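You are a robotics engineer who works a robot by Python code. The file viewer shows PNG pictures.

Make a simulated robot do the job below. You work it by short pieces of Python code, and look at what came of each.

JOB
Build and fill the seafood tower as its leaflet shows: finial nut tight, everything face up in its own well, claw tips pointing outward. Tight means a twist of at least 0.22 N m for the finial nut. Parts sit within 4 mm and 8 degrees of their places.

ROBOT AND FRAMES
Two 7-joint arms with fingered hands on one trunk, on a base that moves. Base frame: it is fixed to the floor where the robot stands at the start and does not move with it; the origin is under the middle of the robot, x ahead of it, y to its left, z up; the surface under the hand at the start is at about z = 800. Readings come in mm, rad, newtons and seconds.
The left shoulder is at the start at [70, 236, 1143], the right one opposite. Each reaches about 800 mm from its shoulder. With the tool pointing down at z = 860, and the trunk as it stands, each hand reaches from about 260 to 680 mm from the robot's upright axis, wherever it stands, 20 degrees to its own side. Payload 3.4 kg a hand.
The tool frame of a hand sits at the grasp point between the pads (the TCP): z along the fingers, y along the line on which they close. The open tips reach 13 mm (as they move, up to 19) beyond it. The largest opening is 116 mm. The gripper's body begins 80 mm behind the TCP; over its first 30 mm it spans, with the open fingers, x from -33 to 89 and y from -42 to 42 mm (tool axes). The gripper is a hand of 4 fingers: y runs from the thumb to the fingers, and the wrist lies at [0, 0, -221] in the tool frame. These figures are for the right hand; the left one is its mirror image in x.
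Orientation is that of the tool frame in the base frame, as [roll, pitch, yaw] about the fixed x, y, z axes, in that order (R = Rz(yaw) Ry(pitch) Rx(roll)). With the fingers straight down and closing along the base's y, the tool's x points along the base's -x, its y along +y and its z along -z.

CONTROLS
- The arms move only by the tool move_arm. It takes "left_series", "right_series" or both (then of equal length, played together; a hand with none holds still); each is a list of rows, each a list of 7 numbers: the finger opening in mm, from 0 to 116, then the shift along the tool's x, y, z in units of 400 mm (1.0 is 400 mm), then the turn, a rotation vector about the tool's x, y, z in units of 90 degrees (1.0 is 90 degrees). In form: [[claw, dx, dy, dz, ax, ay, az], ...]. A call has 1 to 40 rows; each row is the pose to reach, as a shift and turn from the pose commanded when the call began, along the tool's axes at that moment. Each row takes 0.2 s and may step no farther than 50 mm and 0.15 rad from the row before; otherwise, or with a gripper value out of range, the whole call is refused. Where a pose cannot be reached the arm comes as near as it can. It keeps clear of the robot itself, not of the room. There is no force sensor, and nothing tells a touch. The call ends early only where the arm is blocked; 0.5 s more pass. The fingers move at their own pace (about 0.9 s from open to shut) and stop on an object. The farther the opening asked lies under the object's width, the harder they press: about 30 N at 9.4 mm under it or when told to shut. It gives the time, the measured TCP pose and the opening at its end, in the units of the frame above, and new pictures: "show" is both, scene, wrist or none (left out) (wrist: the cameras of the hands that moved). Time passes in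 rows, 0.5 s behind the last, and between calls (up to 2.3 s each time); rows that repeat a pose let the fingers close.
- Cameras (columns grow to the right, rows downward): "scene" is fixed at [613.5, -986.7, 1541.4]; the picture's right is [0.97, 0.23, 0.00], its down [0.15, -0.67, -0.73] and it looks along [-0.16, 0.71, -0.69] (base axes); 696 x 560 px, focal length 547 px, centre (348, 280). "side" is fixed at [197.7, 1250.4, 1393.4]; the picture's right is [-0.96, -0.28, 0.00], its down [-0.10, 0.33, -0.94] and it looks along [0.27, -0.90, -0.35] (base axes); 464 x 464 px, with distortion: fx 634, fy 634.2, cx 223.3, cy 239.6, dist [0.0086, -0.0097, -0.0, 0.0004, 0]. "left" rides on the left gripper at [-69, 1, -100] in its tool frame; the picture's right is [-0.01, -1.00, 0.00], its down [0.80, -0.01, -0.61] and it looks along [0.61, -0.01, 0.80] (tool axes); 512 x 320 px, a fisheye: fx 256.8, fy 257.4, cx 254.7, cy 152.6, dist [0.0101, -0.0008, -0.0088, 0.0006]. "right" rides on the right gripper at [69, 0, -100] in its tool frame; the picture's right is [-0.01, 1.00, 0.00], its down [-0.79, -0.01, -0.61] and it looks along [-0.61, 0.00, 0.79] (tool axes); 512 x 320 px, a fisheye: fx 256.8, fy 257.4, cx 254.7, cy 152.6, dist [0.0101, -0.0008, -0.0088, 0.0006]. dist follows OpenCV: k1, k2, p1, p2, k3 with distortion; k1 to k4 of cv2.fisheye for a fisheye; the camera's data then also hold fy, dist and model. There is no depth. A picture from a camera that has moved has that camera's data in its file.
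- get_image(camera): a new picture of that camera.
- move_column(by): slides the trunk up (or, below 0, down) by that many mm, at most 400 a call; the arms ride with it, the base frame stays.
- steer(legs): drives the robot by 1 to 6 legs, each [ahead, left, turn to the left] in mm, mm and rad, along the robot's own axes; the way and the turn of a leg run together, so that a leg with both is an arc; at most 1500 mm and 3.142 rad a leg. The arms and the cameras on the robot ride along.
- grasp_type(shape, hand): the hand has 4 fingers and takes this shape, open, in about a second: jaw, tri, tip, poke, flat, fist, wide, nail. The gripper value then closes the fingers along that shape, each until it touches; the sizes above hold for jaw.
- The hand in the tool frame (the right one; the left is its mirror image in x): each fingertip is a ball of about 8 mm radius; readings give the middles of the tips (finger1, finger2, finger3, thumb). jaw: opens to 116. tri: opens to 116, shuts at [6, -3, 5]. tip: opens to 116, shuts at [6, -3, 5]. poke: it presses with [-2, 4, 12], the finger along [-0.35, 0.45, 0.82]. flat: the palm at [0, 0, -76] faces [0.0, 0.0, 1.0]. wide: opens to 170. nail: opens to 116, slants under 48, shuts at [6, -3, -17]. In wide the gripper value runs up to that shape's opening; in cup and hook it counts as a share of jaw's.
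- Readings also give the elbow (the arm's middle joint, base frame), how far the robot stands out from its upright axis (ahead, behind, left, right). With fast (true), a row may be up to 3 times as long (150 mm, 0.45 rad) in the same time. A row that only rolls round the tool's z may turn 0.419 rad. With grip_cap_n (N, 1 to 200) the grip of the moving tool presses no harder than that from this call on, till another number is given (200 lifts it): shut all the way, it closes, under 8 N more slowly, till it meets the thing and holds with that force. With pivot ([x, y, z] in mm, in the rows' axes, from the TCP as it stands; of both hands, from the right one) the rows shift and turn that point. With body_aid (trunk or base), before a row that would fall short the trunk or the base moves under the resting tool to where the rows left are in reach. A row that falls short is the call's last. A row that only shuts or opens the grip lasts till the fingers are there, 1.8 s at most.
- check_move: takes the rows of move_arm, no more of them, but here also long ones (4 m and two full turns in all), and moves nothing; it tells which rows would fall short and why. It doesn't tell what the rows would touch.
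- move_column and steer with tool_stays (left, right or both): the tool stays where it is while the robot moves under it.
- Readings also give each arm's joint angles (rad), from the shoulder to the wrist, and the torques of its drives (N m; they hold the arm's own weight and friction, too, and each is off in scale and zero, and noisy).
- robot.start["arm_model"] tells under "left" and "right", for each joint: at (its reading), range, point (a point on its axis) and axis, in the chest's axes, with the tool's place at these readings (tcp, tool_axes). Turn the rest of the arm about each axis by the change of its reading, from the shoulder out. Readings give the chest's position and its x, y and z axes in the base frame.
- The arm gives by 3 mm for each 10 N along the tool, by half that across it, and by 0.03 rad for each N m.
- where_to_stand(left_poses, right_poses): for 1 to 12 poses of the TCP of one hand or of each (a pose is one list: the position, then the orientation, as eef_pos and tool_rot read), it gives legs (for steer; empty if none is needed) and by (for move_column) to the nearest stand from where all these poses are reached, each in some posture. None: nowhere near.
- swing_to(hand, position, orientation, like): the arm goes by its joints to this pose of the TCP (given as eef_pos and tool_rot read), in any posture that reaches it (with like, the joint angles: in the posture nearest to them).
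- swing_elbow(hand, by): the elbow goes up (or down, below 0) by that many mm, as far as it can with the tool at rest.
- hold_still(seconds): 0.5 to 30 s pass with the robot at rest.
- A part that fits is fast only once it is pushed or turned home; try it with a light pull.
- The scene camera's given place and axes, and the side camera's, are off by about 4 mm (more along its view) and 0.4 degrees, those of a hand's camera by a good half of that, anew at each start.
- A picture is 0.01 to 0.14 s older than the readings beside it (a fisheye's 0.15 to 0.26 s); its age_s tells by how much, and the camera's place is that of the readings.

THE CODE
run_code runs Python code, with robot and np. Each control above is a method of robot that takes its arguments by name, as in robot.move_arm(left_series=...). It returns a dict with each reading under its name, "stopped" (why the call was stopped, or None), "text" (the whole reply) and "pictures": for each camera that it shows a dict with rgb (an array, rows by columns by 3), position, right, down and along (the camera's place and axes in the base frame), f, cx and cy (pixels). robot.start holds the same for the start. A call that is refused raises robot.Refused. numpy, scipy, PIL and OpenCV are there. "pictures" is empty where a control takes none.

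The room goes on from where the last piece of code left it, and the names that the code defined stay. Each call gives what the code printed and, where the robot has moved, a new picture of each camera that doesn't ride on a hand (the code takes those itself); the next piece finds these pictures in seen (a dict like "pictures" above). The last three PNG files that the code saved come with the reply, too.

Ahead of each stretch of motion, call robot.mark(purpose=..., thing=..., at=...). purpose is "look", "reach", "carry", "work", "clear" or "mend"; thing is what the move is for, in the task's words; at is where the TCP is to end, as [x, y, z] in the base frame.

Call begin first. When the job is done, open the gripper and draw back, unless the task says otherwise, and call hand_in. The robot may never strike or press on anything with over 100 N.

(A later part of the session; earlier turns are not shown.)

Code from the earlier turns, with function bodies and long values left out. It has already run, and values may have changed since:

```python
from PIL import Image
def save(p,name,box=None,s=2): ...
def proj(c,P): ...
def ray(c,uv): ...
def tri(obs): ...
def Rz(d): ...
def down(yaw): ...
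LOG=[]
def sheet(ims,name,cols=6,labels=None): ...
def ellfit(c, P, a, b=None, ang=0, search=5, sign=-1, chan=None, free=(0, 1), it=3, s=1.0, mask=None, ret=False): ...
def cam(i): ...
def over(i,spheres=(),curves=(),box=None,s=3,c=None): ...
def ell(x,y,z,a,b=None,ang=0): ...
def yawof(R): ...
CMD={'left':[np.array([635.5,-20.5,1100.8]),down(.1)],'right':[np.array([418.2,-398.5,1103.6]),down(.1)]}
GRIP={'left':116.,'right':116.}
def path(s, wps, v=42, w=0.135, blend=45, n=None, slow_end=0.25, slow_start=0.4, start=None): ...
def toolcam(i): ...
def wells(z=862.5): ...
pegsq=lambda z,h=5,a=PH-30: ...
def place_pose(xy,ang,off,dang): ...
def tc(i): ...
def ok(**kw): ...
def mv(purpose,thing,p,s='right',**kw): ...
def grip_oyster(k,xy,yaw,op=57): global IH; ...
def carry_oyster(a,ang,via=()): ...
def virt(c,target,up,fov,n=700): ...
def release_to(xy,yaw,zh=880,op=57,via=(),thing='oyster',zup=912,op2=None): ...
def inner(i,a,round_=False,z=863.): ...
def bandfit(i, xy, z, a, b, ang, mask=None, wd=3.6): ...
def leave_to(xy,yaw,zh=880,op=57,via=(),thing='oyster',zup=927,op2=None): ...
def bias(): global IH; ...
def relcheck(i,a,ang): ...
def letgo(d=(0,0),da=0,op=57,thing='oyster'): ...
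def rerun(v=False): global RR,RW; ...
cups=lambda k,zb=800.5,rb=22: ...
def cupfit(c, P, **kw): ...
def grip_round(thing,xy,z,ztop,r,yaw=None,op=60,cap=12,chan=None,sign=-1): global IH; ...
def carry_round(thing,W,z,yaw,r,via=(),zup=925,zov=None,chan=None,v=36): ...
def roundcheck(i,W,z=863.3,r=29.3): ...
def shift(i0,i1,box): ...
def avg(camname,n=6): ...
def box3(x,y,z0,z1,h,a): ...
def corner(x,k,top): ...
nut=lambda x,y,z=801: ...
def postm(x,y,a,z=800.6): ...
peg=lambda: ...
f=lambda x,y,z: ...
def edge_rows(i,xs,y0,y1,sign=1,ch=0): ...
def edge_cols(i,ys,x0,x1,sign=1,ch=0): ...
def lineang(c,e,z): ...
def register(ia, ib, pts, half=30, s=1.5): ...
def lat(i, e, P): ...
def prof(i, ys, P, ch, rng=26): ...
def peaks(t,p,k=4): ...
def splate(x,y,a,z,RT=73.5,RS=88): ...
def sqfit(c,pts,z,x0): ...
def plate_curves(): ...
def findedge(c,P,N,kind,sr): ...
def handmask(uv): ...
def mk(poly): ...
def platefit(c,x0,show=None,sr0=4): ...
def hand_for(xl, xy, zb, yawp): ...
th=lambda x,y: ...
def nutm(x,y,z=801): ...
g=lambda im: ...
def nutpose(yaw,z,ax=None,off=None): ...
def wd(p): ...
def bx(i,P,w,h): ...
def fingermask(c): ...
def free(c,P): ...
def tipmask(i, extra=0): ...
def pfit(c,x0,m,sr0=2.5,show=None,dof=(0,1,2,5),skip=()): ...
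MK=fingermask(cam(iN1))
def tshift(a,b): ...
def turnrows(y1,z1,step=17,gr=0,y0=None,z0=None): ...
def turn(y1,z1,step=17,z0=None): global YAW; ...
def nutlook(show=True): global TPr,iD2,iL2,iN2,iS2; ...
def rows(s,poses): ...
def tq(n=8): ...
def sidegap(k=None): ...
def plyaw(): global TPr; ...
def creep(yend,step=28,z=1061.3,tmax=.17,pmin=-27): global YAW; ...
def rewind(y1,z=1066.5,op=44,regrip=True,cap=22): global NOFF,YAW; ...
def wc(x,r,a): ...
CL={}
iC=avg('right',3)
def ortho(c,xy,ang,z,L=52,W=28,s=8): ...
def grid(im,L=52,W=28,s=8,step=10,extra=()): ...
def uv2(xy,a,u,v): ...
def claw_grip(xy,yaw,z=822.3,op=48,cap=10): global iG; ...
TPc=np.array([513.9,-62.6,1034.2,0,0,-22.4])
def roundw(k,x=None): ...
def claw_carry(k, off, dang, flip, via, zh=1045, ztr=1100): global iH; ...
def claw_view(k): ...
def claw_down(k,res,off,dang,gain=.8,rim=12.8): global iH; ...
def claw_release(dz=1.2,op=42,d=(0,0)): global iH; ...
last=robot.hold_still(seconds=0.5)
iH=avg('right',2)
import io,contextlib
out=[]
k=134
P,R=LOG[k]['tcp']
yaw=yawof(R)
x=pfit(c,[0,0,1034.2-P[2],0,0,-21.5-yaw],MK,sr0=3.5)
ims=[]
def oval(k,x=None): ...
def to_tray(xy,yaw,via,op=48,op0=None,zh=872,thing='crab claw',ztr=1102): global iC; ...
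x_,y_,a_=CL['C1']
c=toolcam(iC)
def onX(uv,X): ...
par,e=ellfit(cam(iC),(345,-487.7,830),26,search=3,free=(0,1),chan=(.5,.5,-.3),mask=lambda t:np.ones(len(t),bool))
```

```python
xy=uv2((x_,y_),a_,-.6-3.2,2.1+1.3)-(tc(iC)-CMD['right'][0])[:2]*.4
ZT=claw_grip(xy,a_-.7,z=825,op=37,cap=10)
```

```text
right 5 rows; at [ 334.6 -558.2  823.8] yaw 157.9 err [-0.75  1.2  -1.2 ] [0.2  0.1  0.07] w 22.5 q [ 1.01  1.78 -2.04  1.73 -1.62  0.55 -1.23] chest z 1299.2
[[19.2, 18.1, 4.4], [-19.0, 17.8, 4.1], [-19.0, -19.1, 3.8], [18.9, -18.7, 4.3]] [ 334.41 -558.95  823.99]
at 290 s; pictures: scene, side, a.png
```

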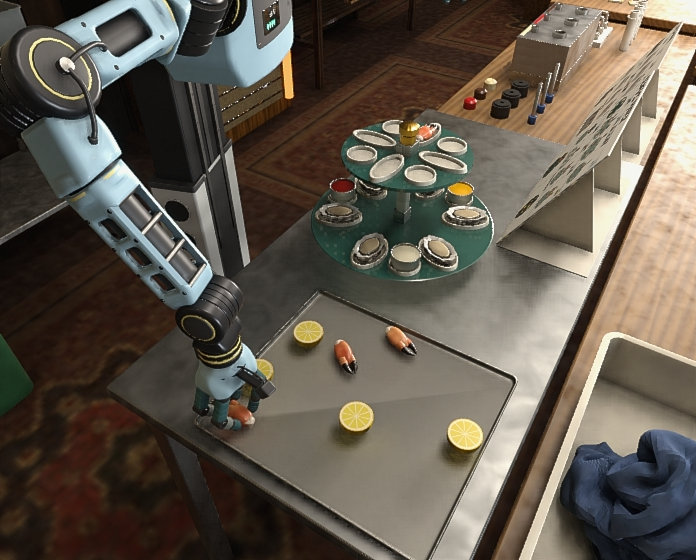

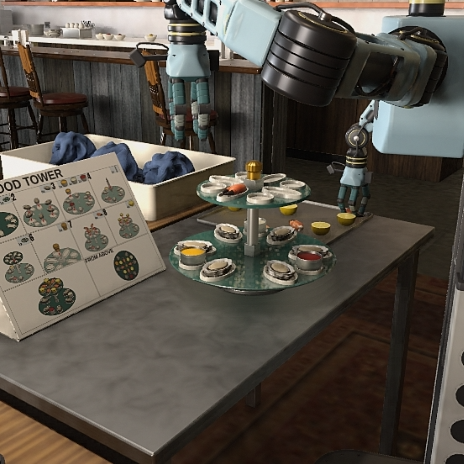

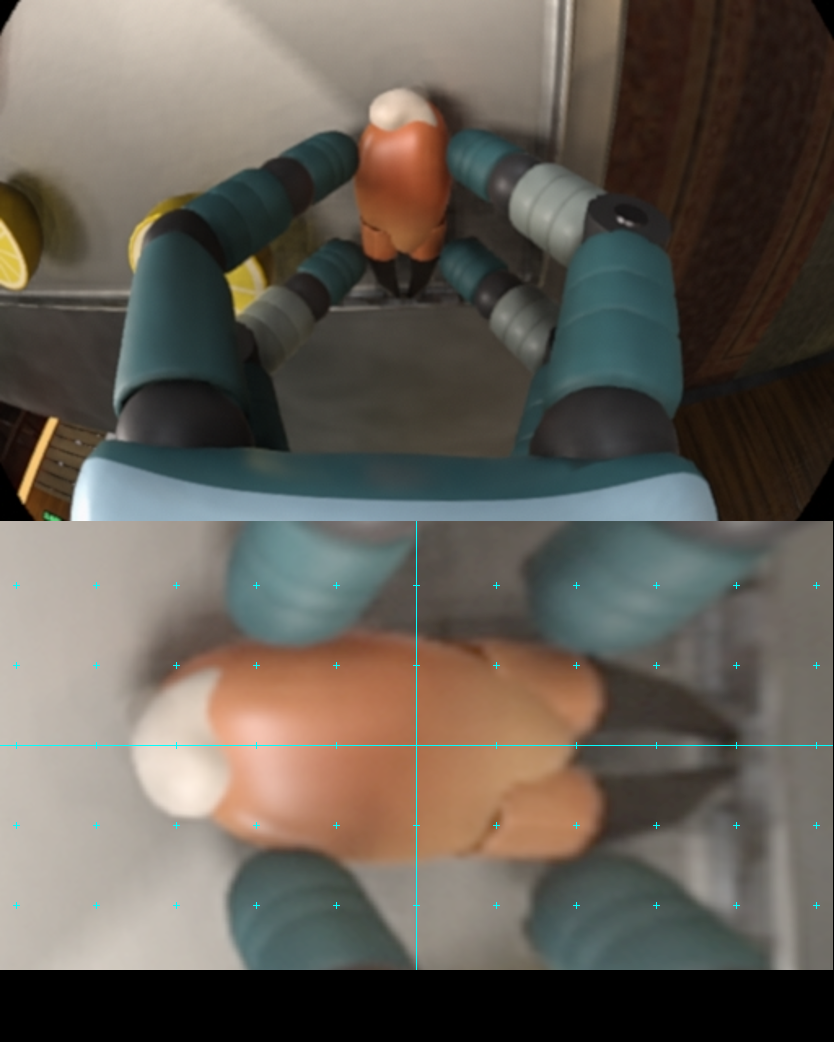

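```python
OFF=(2.6,-.6);DA=-.5
res=claw_carry(2,OFF,DA,False,[((450,-410,1000),None,0),((475,-270,1098),None,0)],zh=1046)
```

```text
264.0 21
right 21 rows; at [ 446.4  -37.4 1044.1] yaw 158.6 err [-0.72 -0.62 -1.9 ] [-0.28  0.17 -0.27] w 22.5 q [ 1.37  0.44 -1.53  2.18 -1.74  1.64  0.53] chest z 1300.1
[[19.2, 18.1, 4.4], [-19.0, 17.8, 4.1], [-19.2, -17.7, 4.1], [18.9, -18.7, 4.3]] [ 446.24  -36.95 1044.73]
plate pose [ -73.07    0.32  -10.61    0.      0.   -180.25] n 107 med 0.39 sd [0.06 0.08 0.11 0.04]
well in hand [ 1.13 -0.01] -0.2489736668559317 rim below tcp 25.1
at 295 s; pictures: scene, side, b.png, a.png
```

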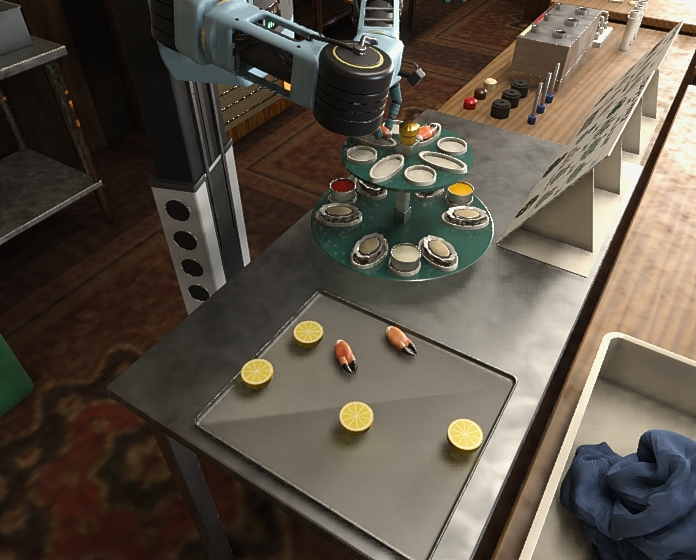

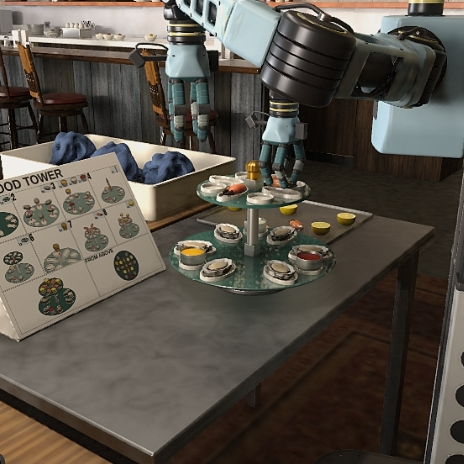

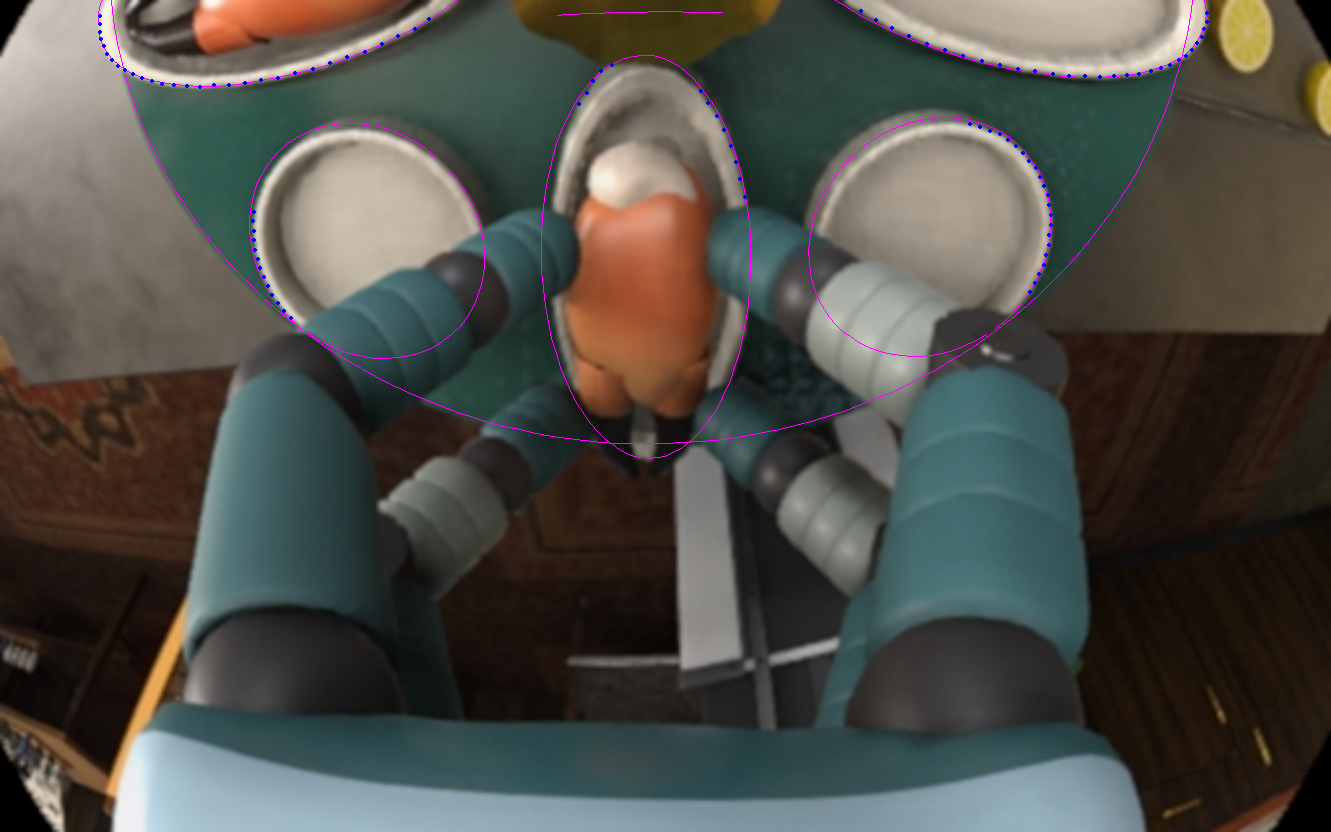

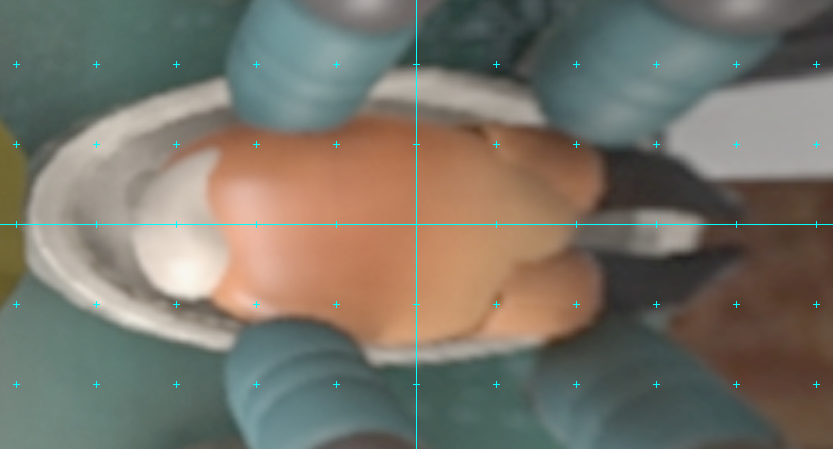

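```python
def claw_set(k,d,dz,da=0,op=42):
    global iH
    P,R=CMD['right'];yaw=yawof(R);d=Rz(yaw)[:2,:2]@np.array(d);R2=Rz(da)@R;z=P[2]-dz
    p=[(np.r_[P[:2]+d*.8,P[2]-dz*.5],R2,0),(np.r_[P[:2]+d,z+1.5],R2,0),(np.r_[P[:2]+d,z],R2,0),(np.r_[P[:2]+d,z],R2,op)]
    mv('carry','crab claw',p)
    iH=avg('right',2);print(last['right_fingertips'],tc(iH))
    return claw_view(k)
res=claw_set(2,(-.5,1.2),10.8,.2)
```

```text
right 4 rows; at [ 446.5  -36.8 1035.2] yaw 159.2 err [-0.65  1.28  0.  ] [-0.46  0.18  0.1 ] w 43.5 q [ 1.36  0.45 -1.55  2.17 -1.76  1.63  0.52] chest z 1300.1
[[18.8, 28.5, 4.6], [-19.5, 29.2, 3.6], [-18.8, -28.5, 3.8], [19.2, -28.5, 4.4]] [ 447.    -37.14 1035.15]
plate pose [ -72.     -1.8     0.      0.      0.   -180.73] n 103 med 0.43 sd [0.06 0.09 0.12 0.04]
well in hand [ 2.2  -2.74] -0.7264952878762756 rim below tcp 14.5
at 297 s; pictures: scene, side, b.png, a.png
```

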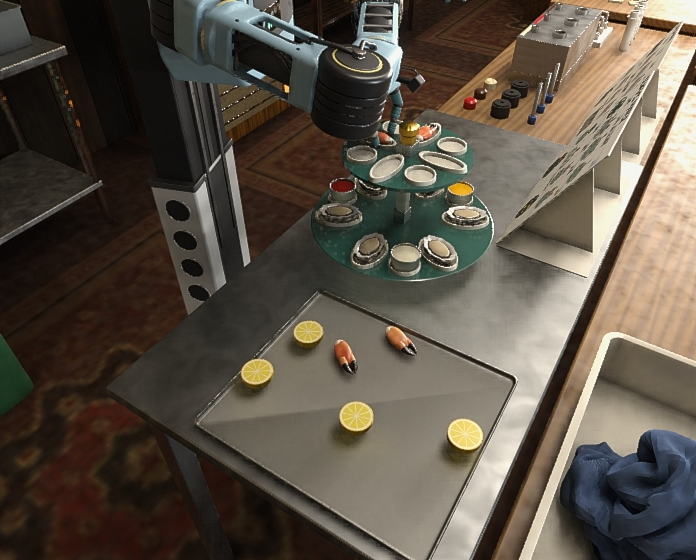

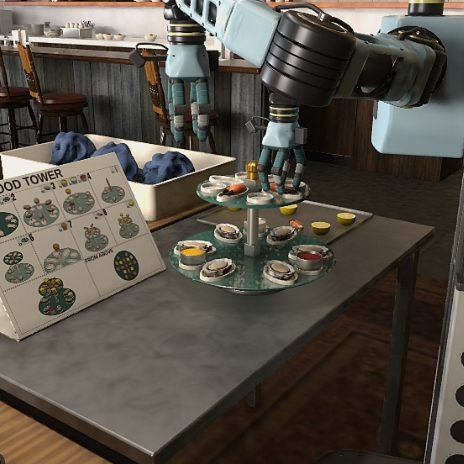

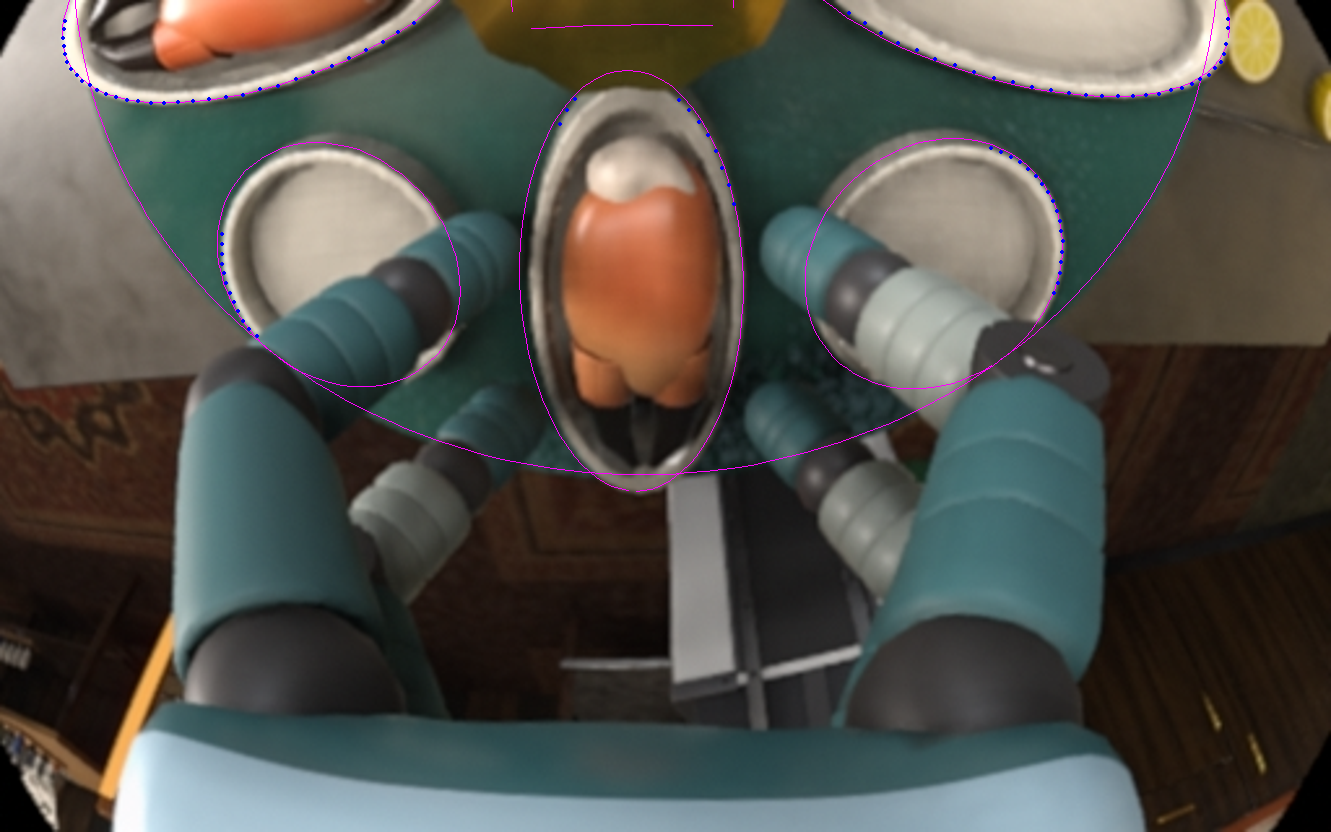

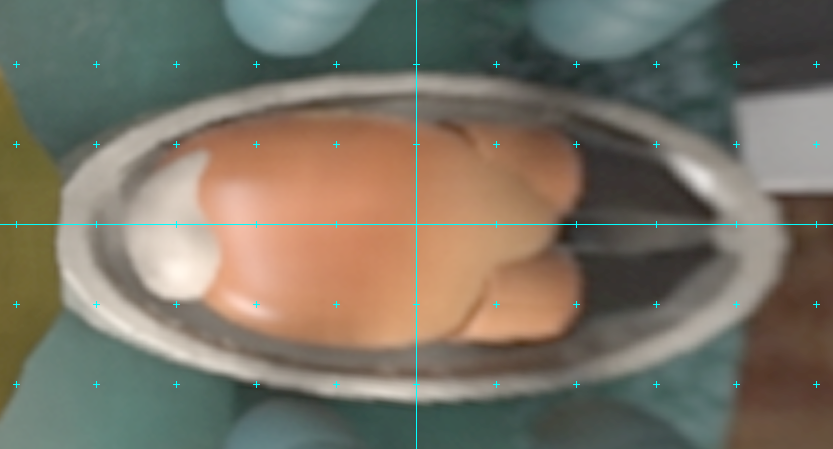

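```python
x_,y_,a_=CL['C3']
to_tray((x_,y_),a_-180,[((490,-215,1102),down(152),None)],op=46)
sheet([over(iC,curves=[ell(x_,y_,814,38.5,15,a_)],s=1.63),grid(g(ortho(cam(iC),(x_,y_),a_,814)))],'a.png',cols=1);print(tc(iC))
```

```text
15 284.0
right 15 rows; at [ 561.2 -358.   872.1] yaw 139.7 err [-0.81 -0.7   0.1 ] [-0.19  0.01  0.09] w 46.1 q [ 1.04  1.18 -1.57  1.73 -1.87  1.12 -0.25] chest z 1299.0
[ 560.92 -358.54  872.08]
at 301 s; pictures: scene, side, a.png
```

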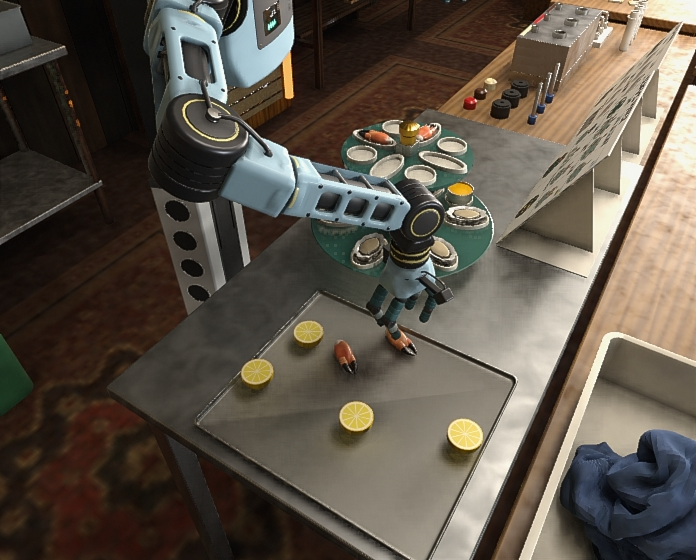

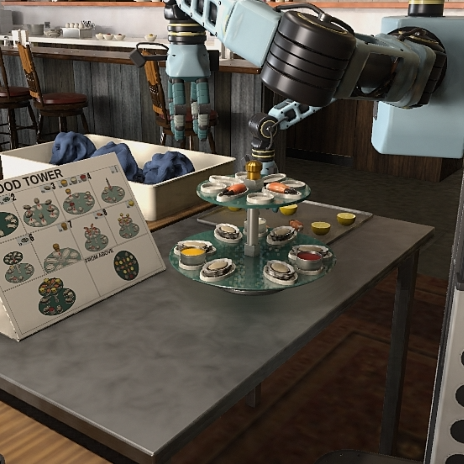

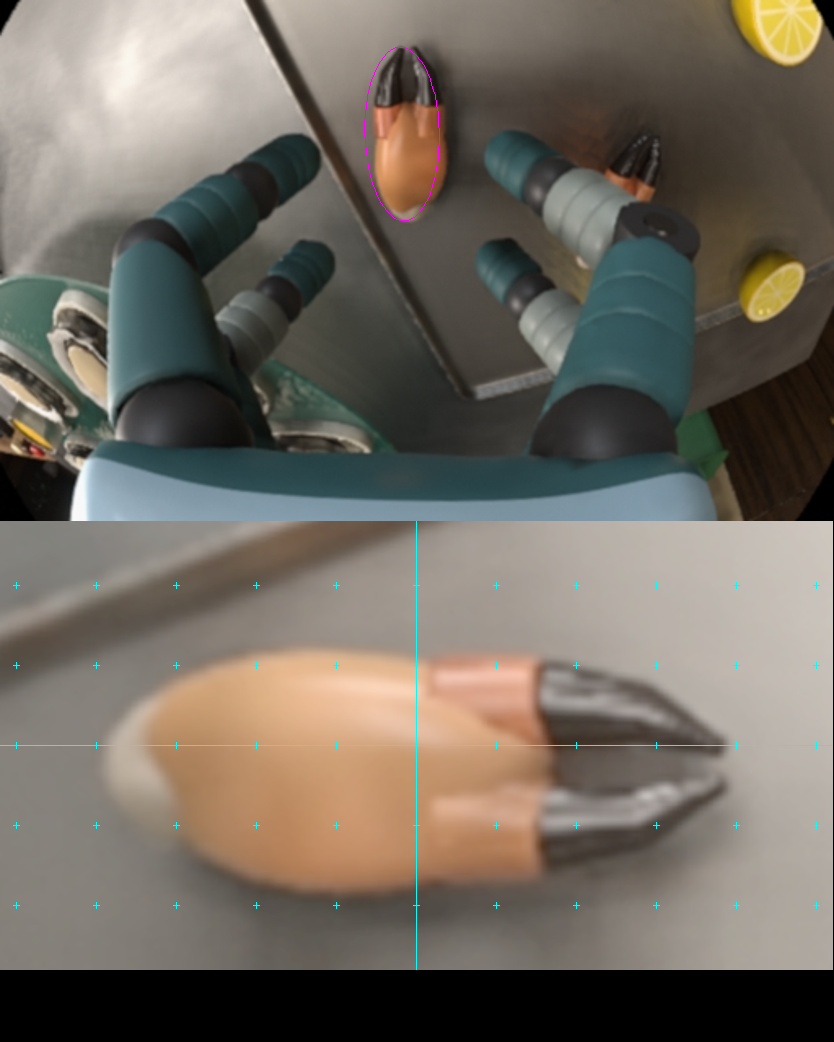

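```python
xy=uv2((x_,y_),a_,-.2-3.3,-3.0)-(tc(iC)-CMD['right'][0])[:2]*.4
ZT=claw_grip(xy,a_+.3-180,z=825.3,op=46,cap=10)
```

```text
right 5 rows; at [ 557.  -355.8  824.8] yaw 139.7 err [-0.84  1.03 -0.5 ] [-0.26 -0.08 -0.21] w 23.4 q [ 0.96  1.1  -1.6   1.62 -1.92  1.02 -0.25] chest z 1299.0
[[18.7, 17.2, 4.8], [-18.8, 15.4, 4.0], [-19.0, -18.1, 3.1], [18.9, -19.7, 3.3]] [ 557.01 -356.52  825.11]
at 304 s; pictures: scene, side, a.png
```

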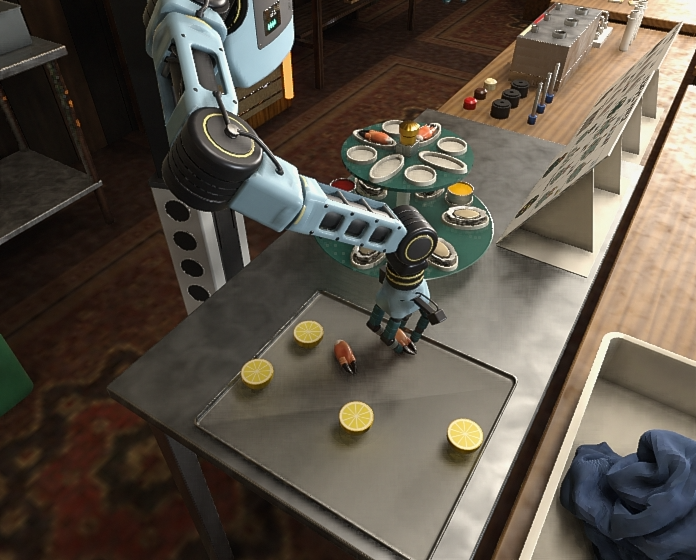

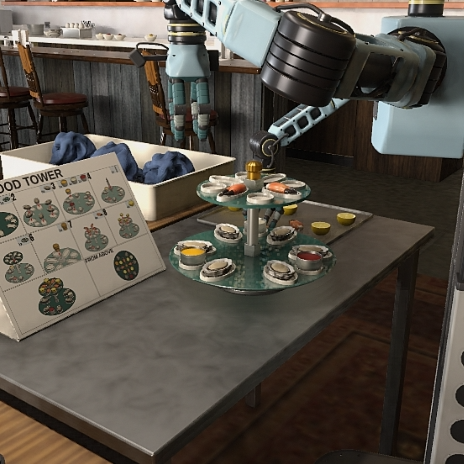

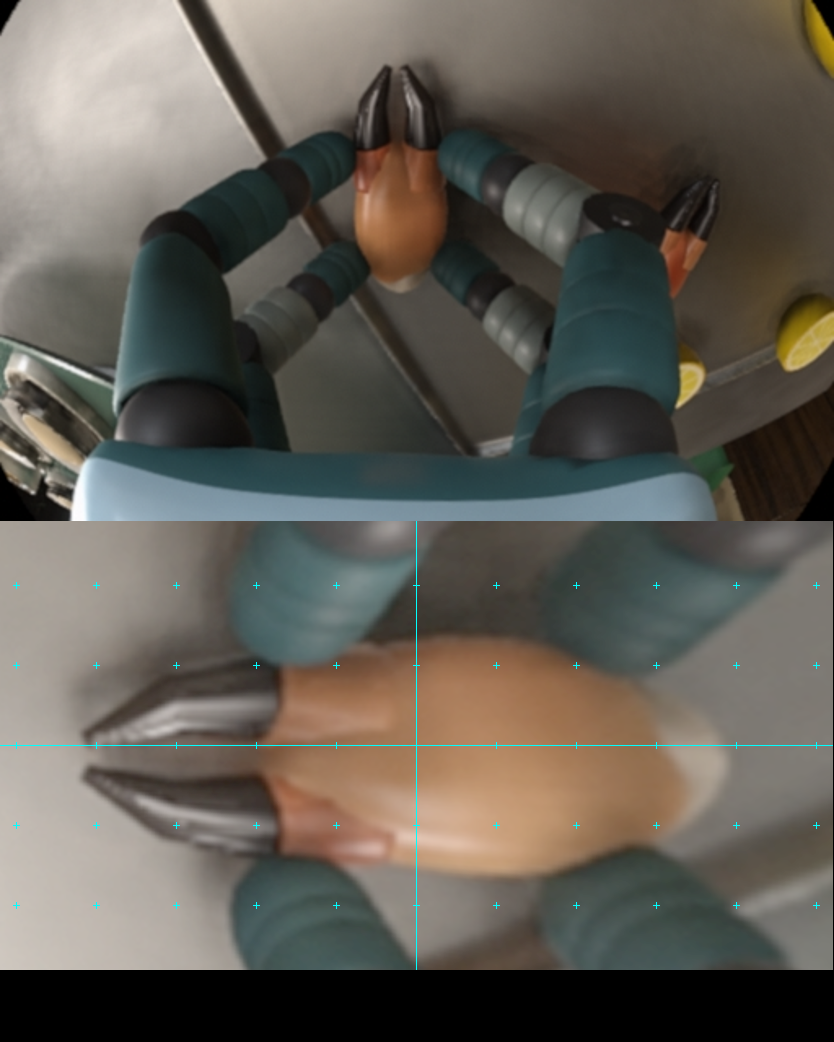

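```python
OFF=(-3.2,-1.4);DA=0
res=claw_carry(0,OFF,DA,True,[((575,-270,1060),down(147),0),((582,-200,1082),down(152),0)],zh=1047,ztr=1082)
```

```text
368.0 15
right 15 rows; at [ 577.8  -90.3 1047.7] yaw 158.1 err [-1.6  -0.26  0.7 ] [ 0.07  0.09 -0.29] w 0.1 q [ 1.36  0.56 -1.43  1.82 -1.74  1.64  0.06] chest z 1301.6
[[19.1, 3.5, 4.4], [-18.7, 4.2, 5.1], [-19.4, -6.1, 5.4], [18.7, -6.2, 3.8]] [ 578.03  -90.25 1047.48]
plate pose [  67.95   -1.16  -16.25    0.      0.   -180.64] n 38 med 0.56 sd [0.09 0.2  0.54 0.12]
well in hand [-6.25 -0.33] -0.6368632195881219 rim below tcp 30.8
at 309 s; pictures: scene, side, b.png, a.png
```

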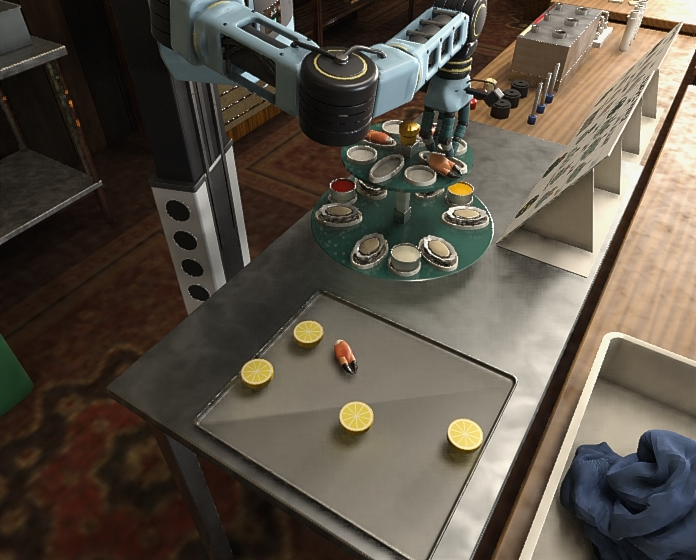

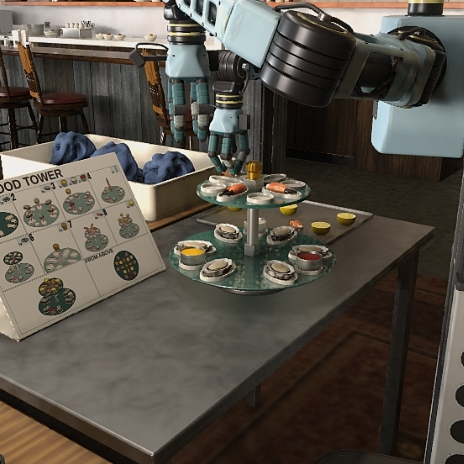

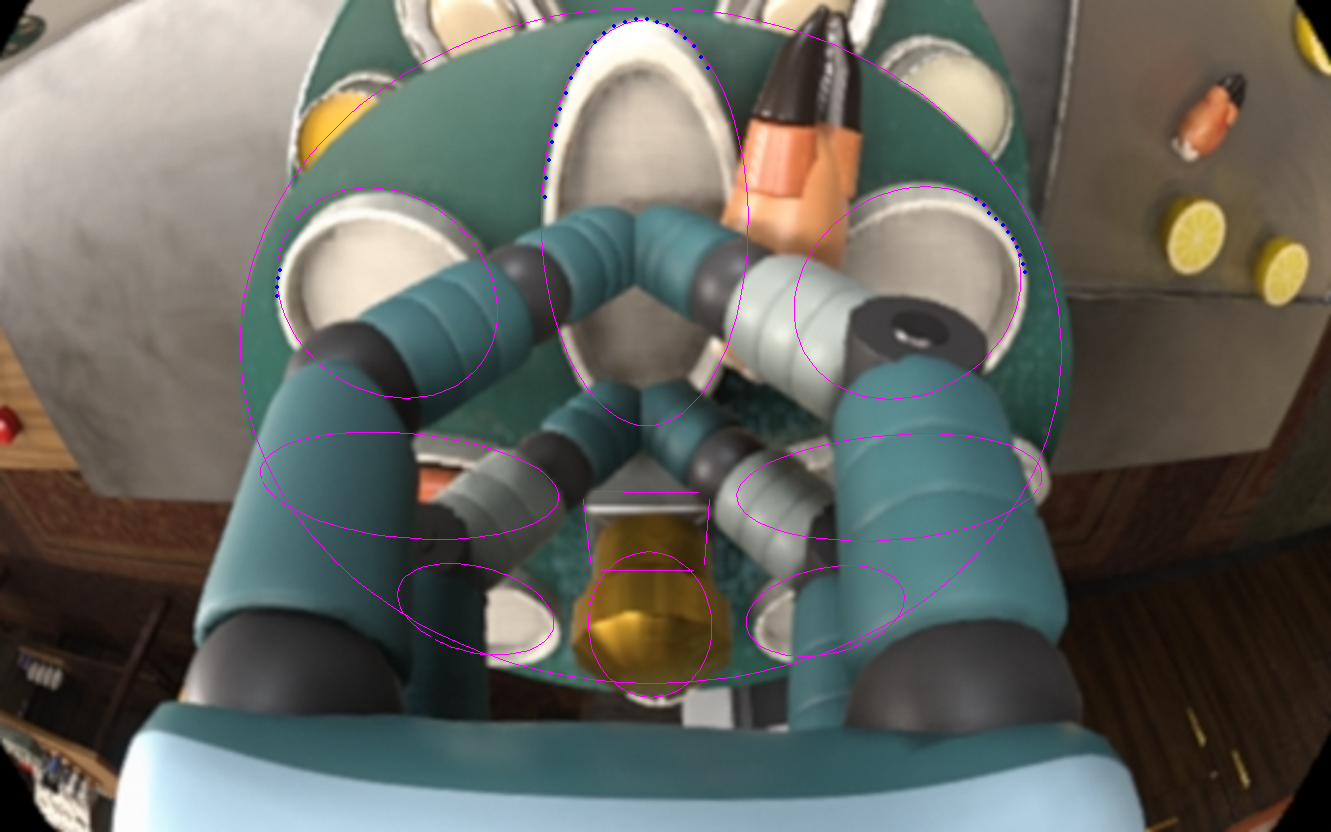

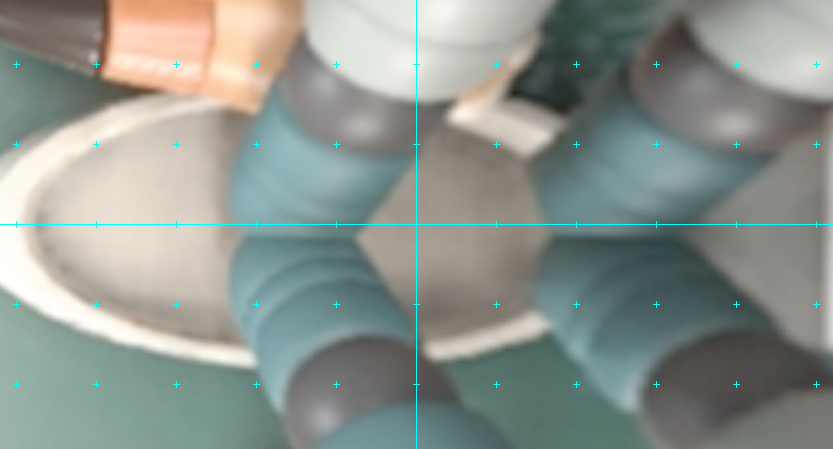

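```python
last=robot.hold_still(seconds=0.5)
iM=avg('right',4);iSm=avg('scene',6);iDm=avg('side',6);iLm=avg('left',4);print(tc(iM))
save(LOG[iM]['p'],'a.png',s=2.6)
sheet([g(over(iSm,box=(400,130,490,195),s=9)),g(over(iDm,box=(190,160,280,210),s=9)),g(over(iLm,box=bx(iLm,(580,-110,1025),45,32),s=9))],'b.png',cols=2)
```

```text
[ 577.94  -90.25 1047.44]
at 309 s; pictures: scene, side, a.png, b.png
```

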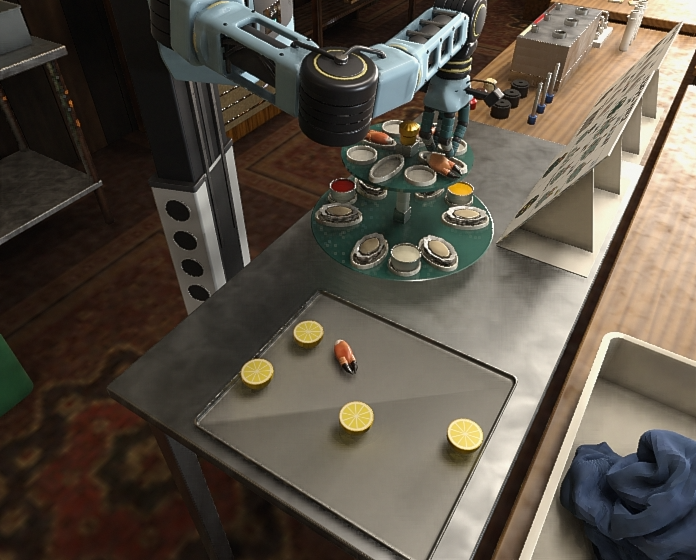

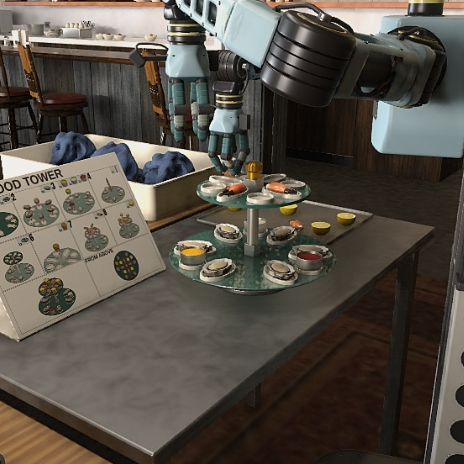

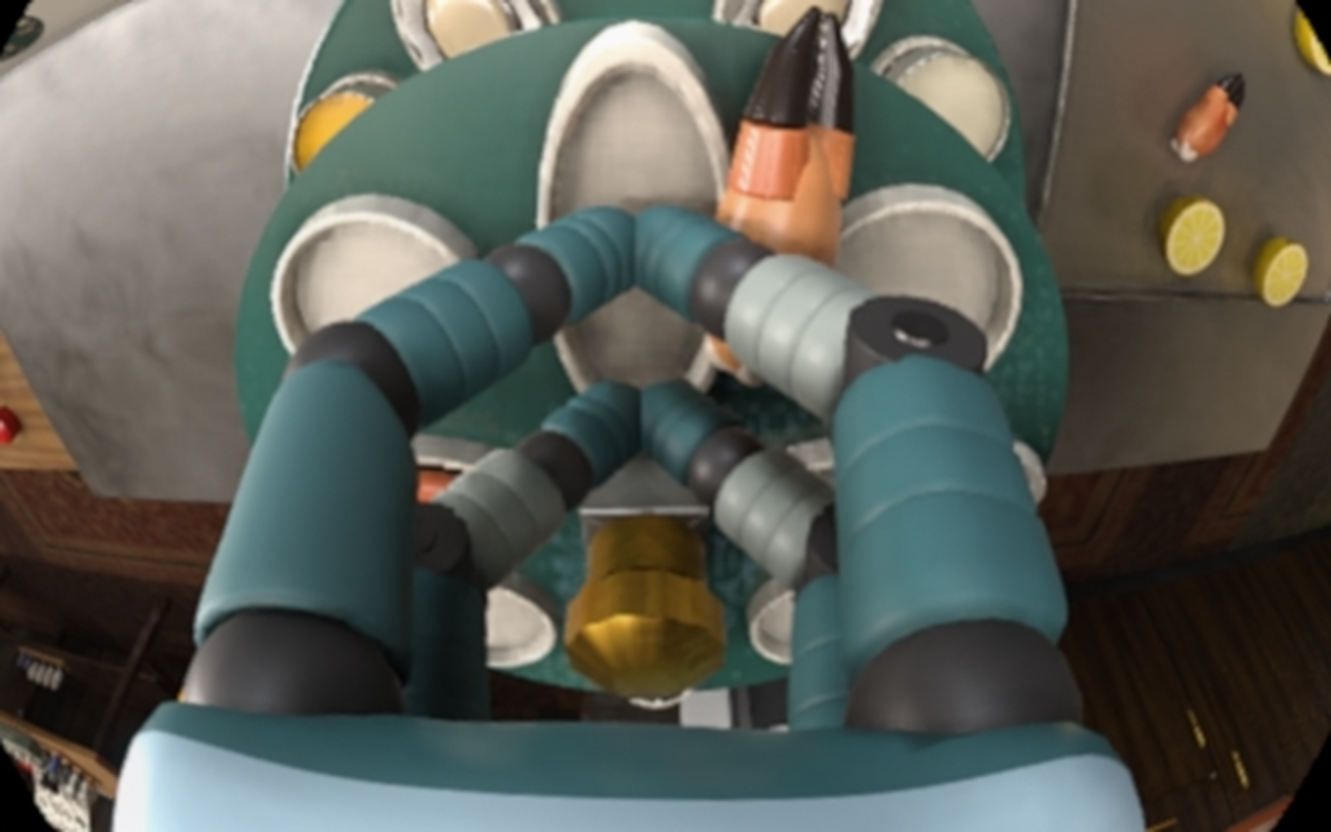

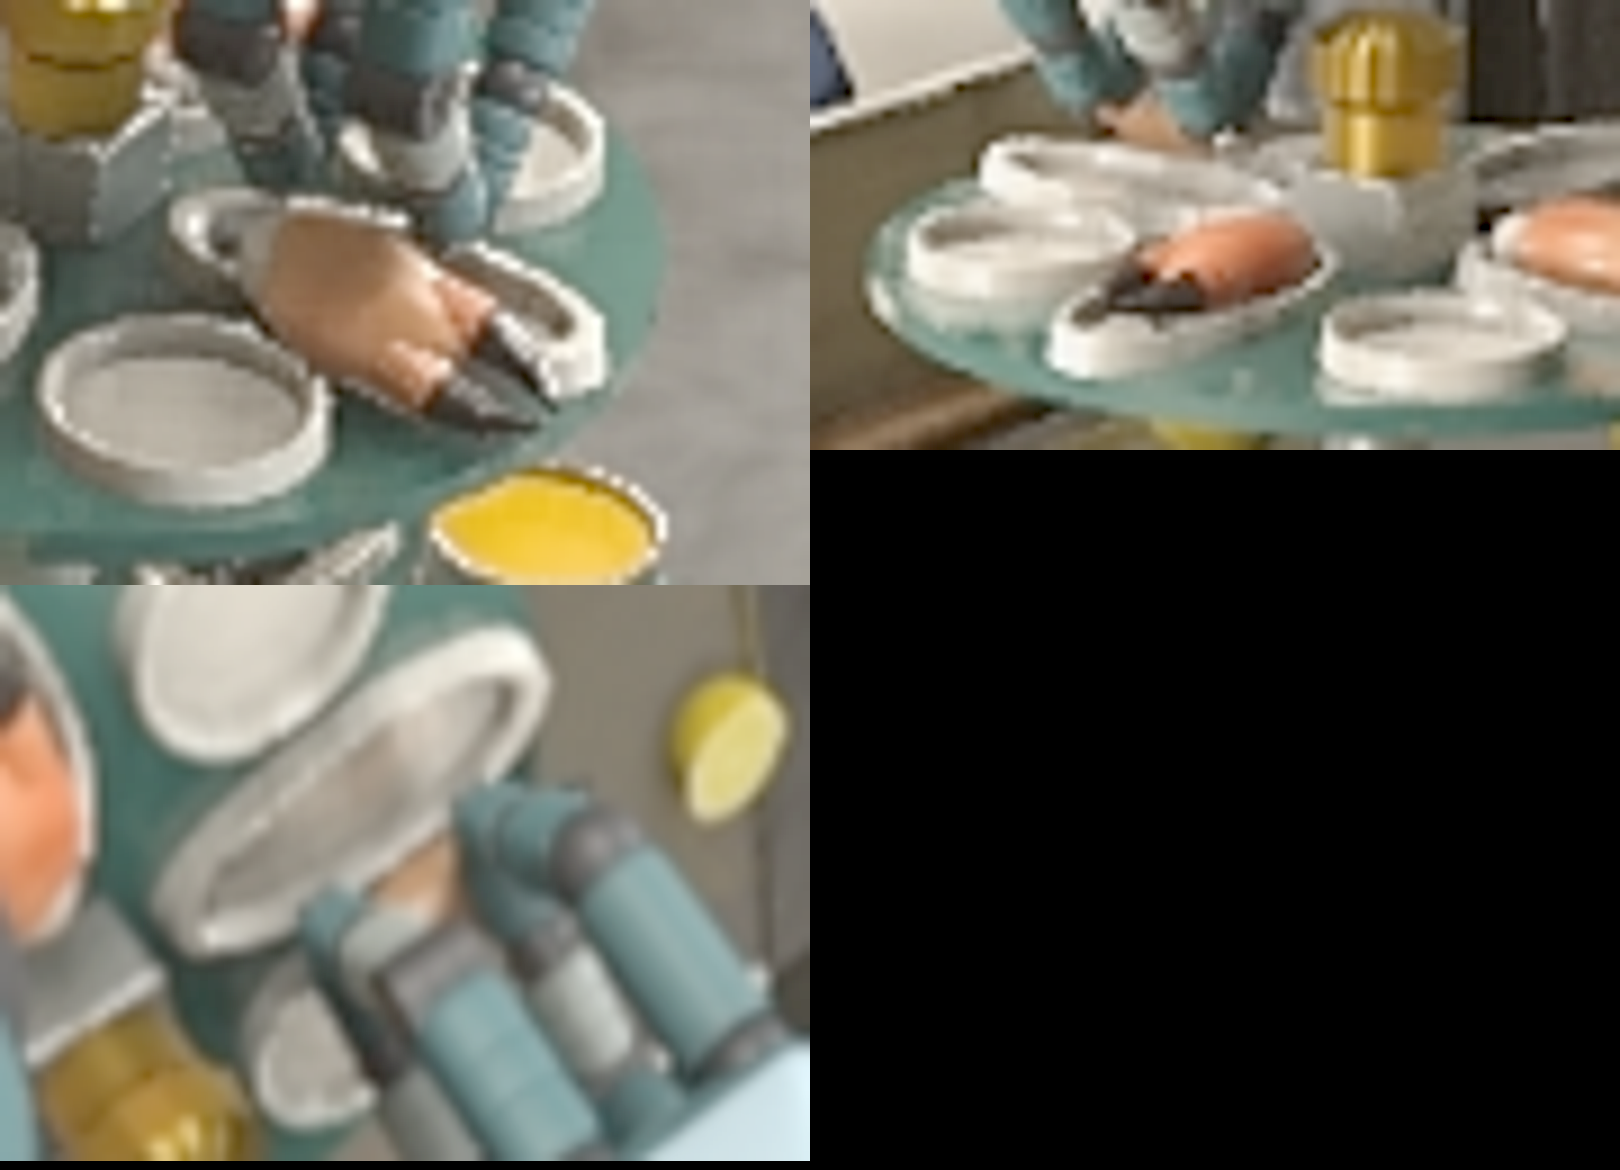

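```python
cs,ch=cam(iSm),cam(iM)
fs=lambda p:(np.array(p)+.5)/9-.5+[400,130]
fh=lambda p:(np.array(p)+.5)/2.6-.5
PP={}
for nm,a,b in (('tipA',(543,428),(832,14)),('tipB',(555,407),(815,8)),('baseA',(435,398),(832,130)),('baseB',(487,328),(778,124)),('butt',(240,240),(745,383))):
    r=tri([(cs,fs(a)),(ch,fh(b))]);print(nm,r);PP[nm]=r[0] if isinstance(r,tuple) else r
# check of both cameras on the plate itself
cur=splate(TPc[0],TPc[1],TPc[5],1034.2)
sheet([g(over(iSm,curves=cur,box=(400,130,490,195),s=9)),over(iM,curves=cur,s=1.8)],'a.png',cols=1)
```

```text
tipA (array([ 617.8, -143.7, 1020.5]), [[-0.6, -0.2], [-0.0, -0.2]])
tipB (array([ 620.2, -140.5, 1023.3]), [[-0.2, -0.1], [-0.0, -0.1]])
baseA (array([ 596. , -136.8, 1020.4]), [[-0.8, -0.4], [-0.0, -0.3]])
baseB (array([ 603.7, -126.4, 1031. ]), [[-0.9, -0.4], [-0.0, -0.3]])
butt (array([ 552.6, -102.9, 1031.2]), [[-0.7, -0.8], [-0.0, -0.3]])
at 309 s; pictures: a.png
```

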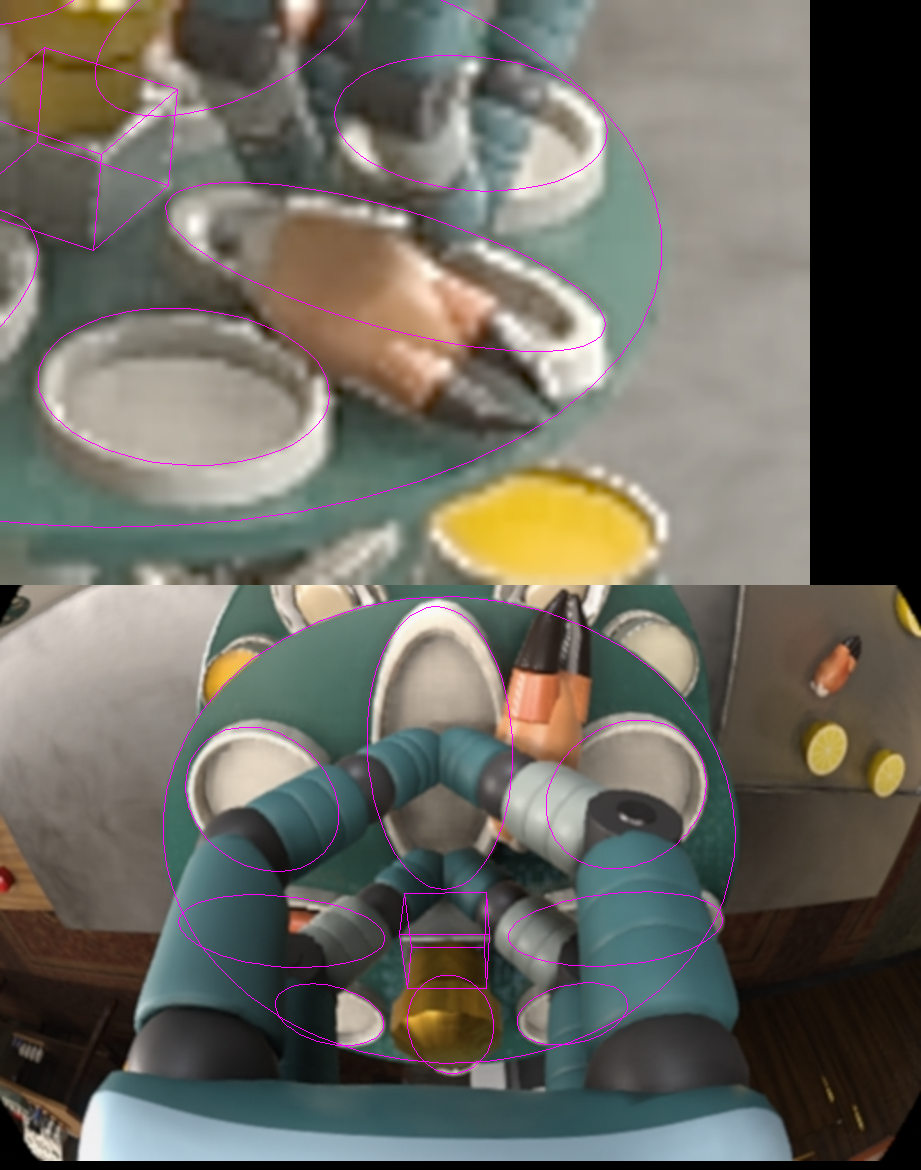

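```python
CC=np.array([585.8,-122.5]);CA=-30.6
P0=CMD['right'][0];xy=uv2(CC,CA,-28,0)
p=path('right',[((*P0[:2],1064),None,10),((*xy,1064),down(CA+180),46)],v=20,w=.08,blend=8,slow_start=.5,slow_end=.3)
print(np.array([np.r_[x[0],yawof(x[1]),x[2]] for x in p]))
mv('mend','crab claw',p+[p[-1]])
iM=avg('right',4);iSm=avg('scene',6);print(tc(iM))
sheet([over(iM,s=1.63),grid(g(ortho(cam(iM),CC,CA,1027)))],'a.png',cols=1)
Image.fromarray(g(over(iSm,box=(400,130,490,195),s=9))).save('b.png')
```

```text
[[ 579.4   -90.04 1055.2   158.4     4.83]
 [ 575.01  -94.55 1063.89  156.17   18.86]
 [ 568.36 -101.4  1064.    152.78   32.46]
 [ 563.92 -105.96 1064.    150.53   41.49]
 [ 561.7  -108.25 1064.    149.4    46.  ]]
right 6 rows; at [ 560.9 -107.1 1063.4] yaw 149.5 err [-0.8   1.15 -0.6 ] [0.03 0.45 0.06] w 44.1 q [ 1.4   0.64 -1.42  1.93 -1.68  1.66  0.24] chest z 1297.5
[ 560.88 -107.78 1063.66]
at 311 s; pictures: scene, side, a.png, b.png
```

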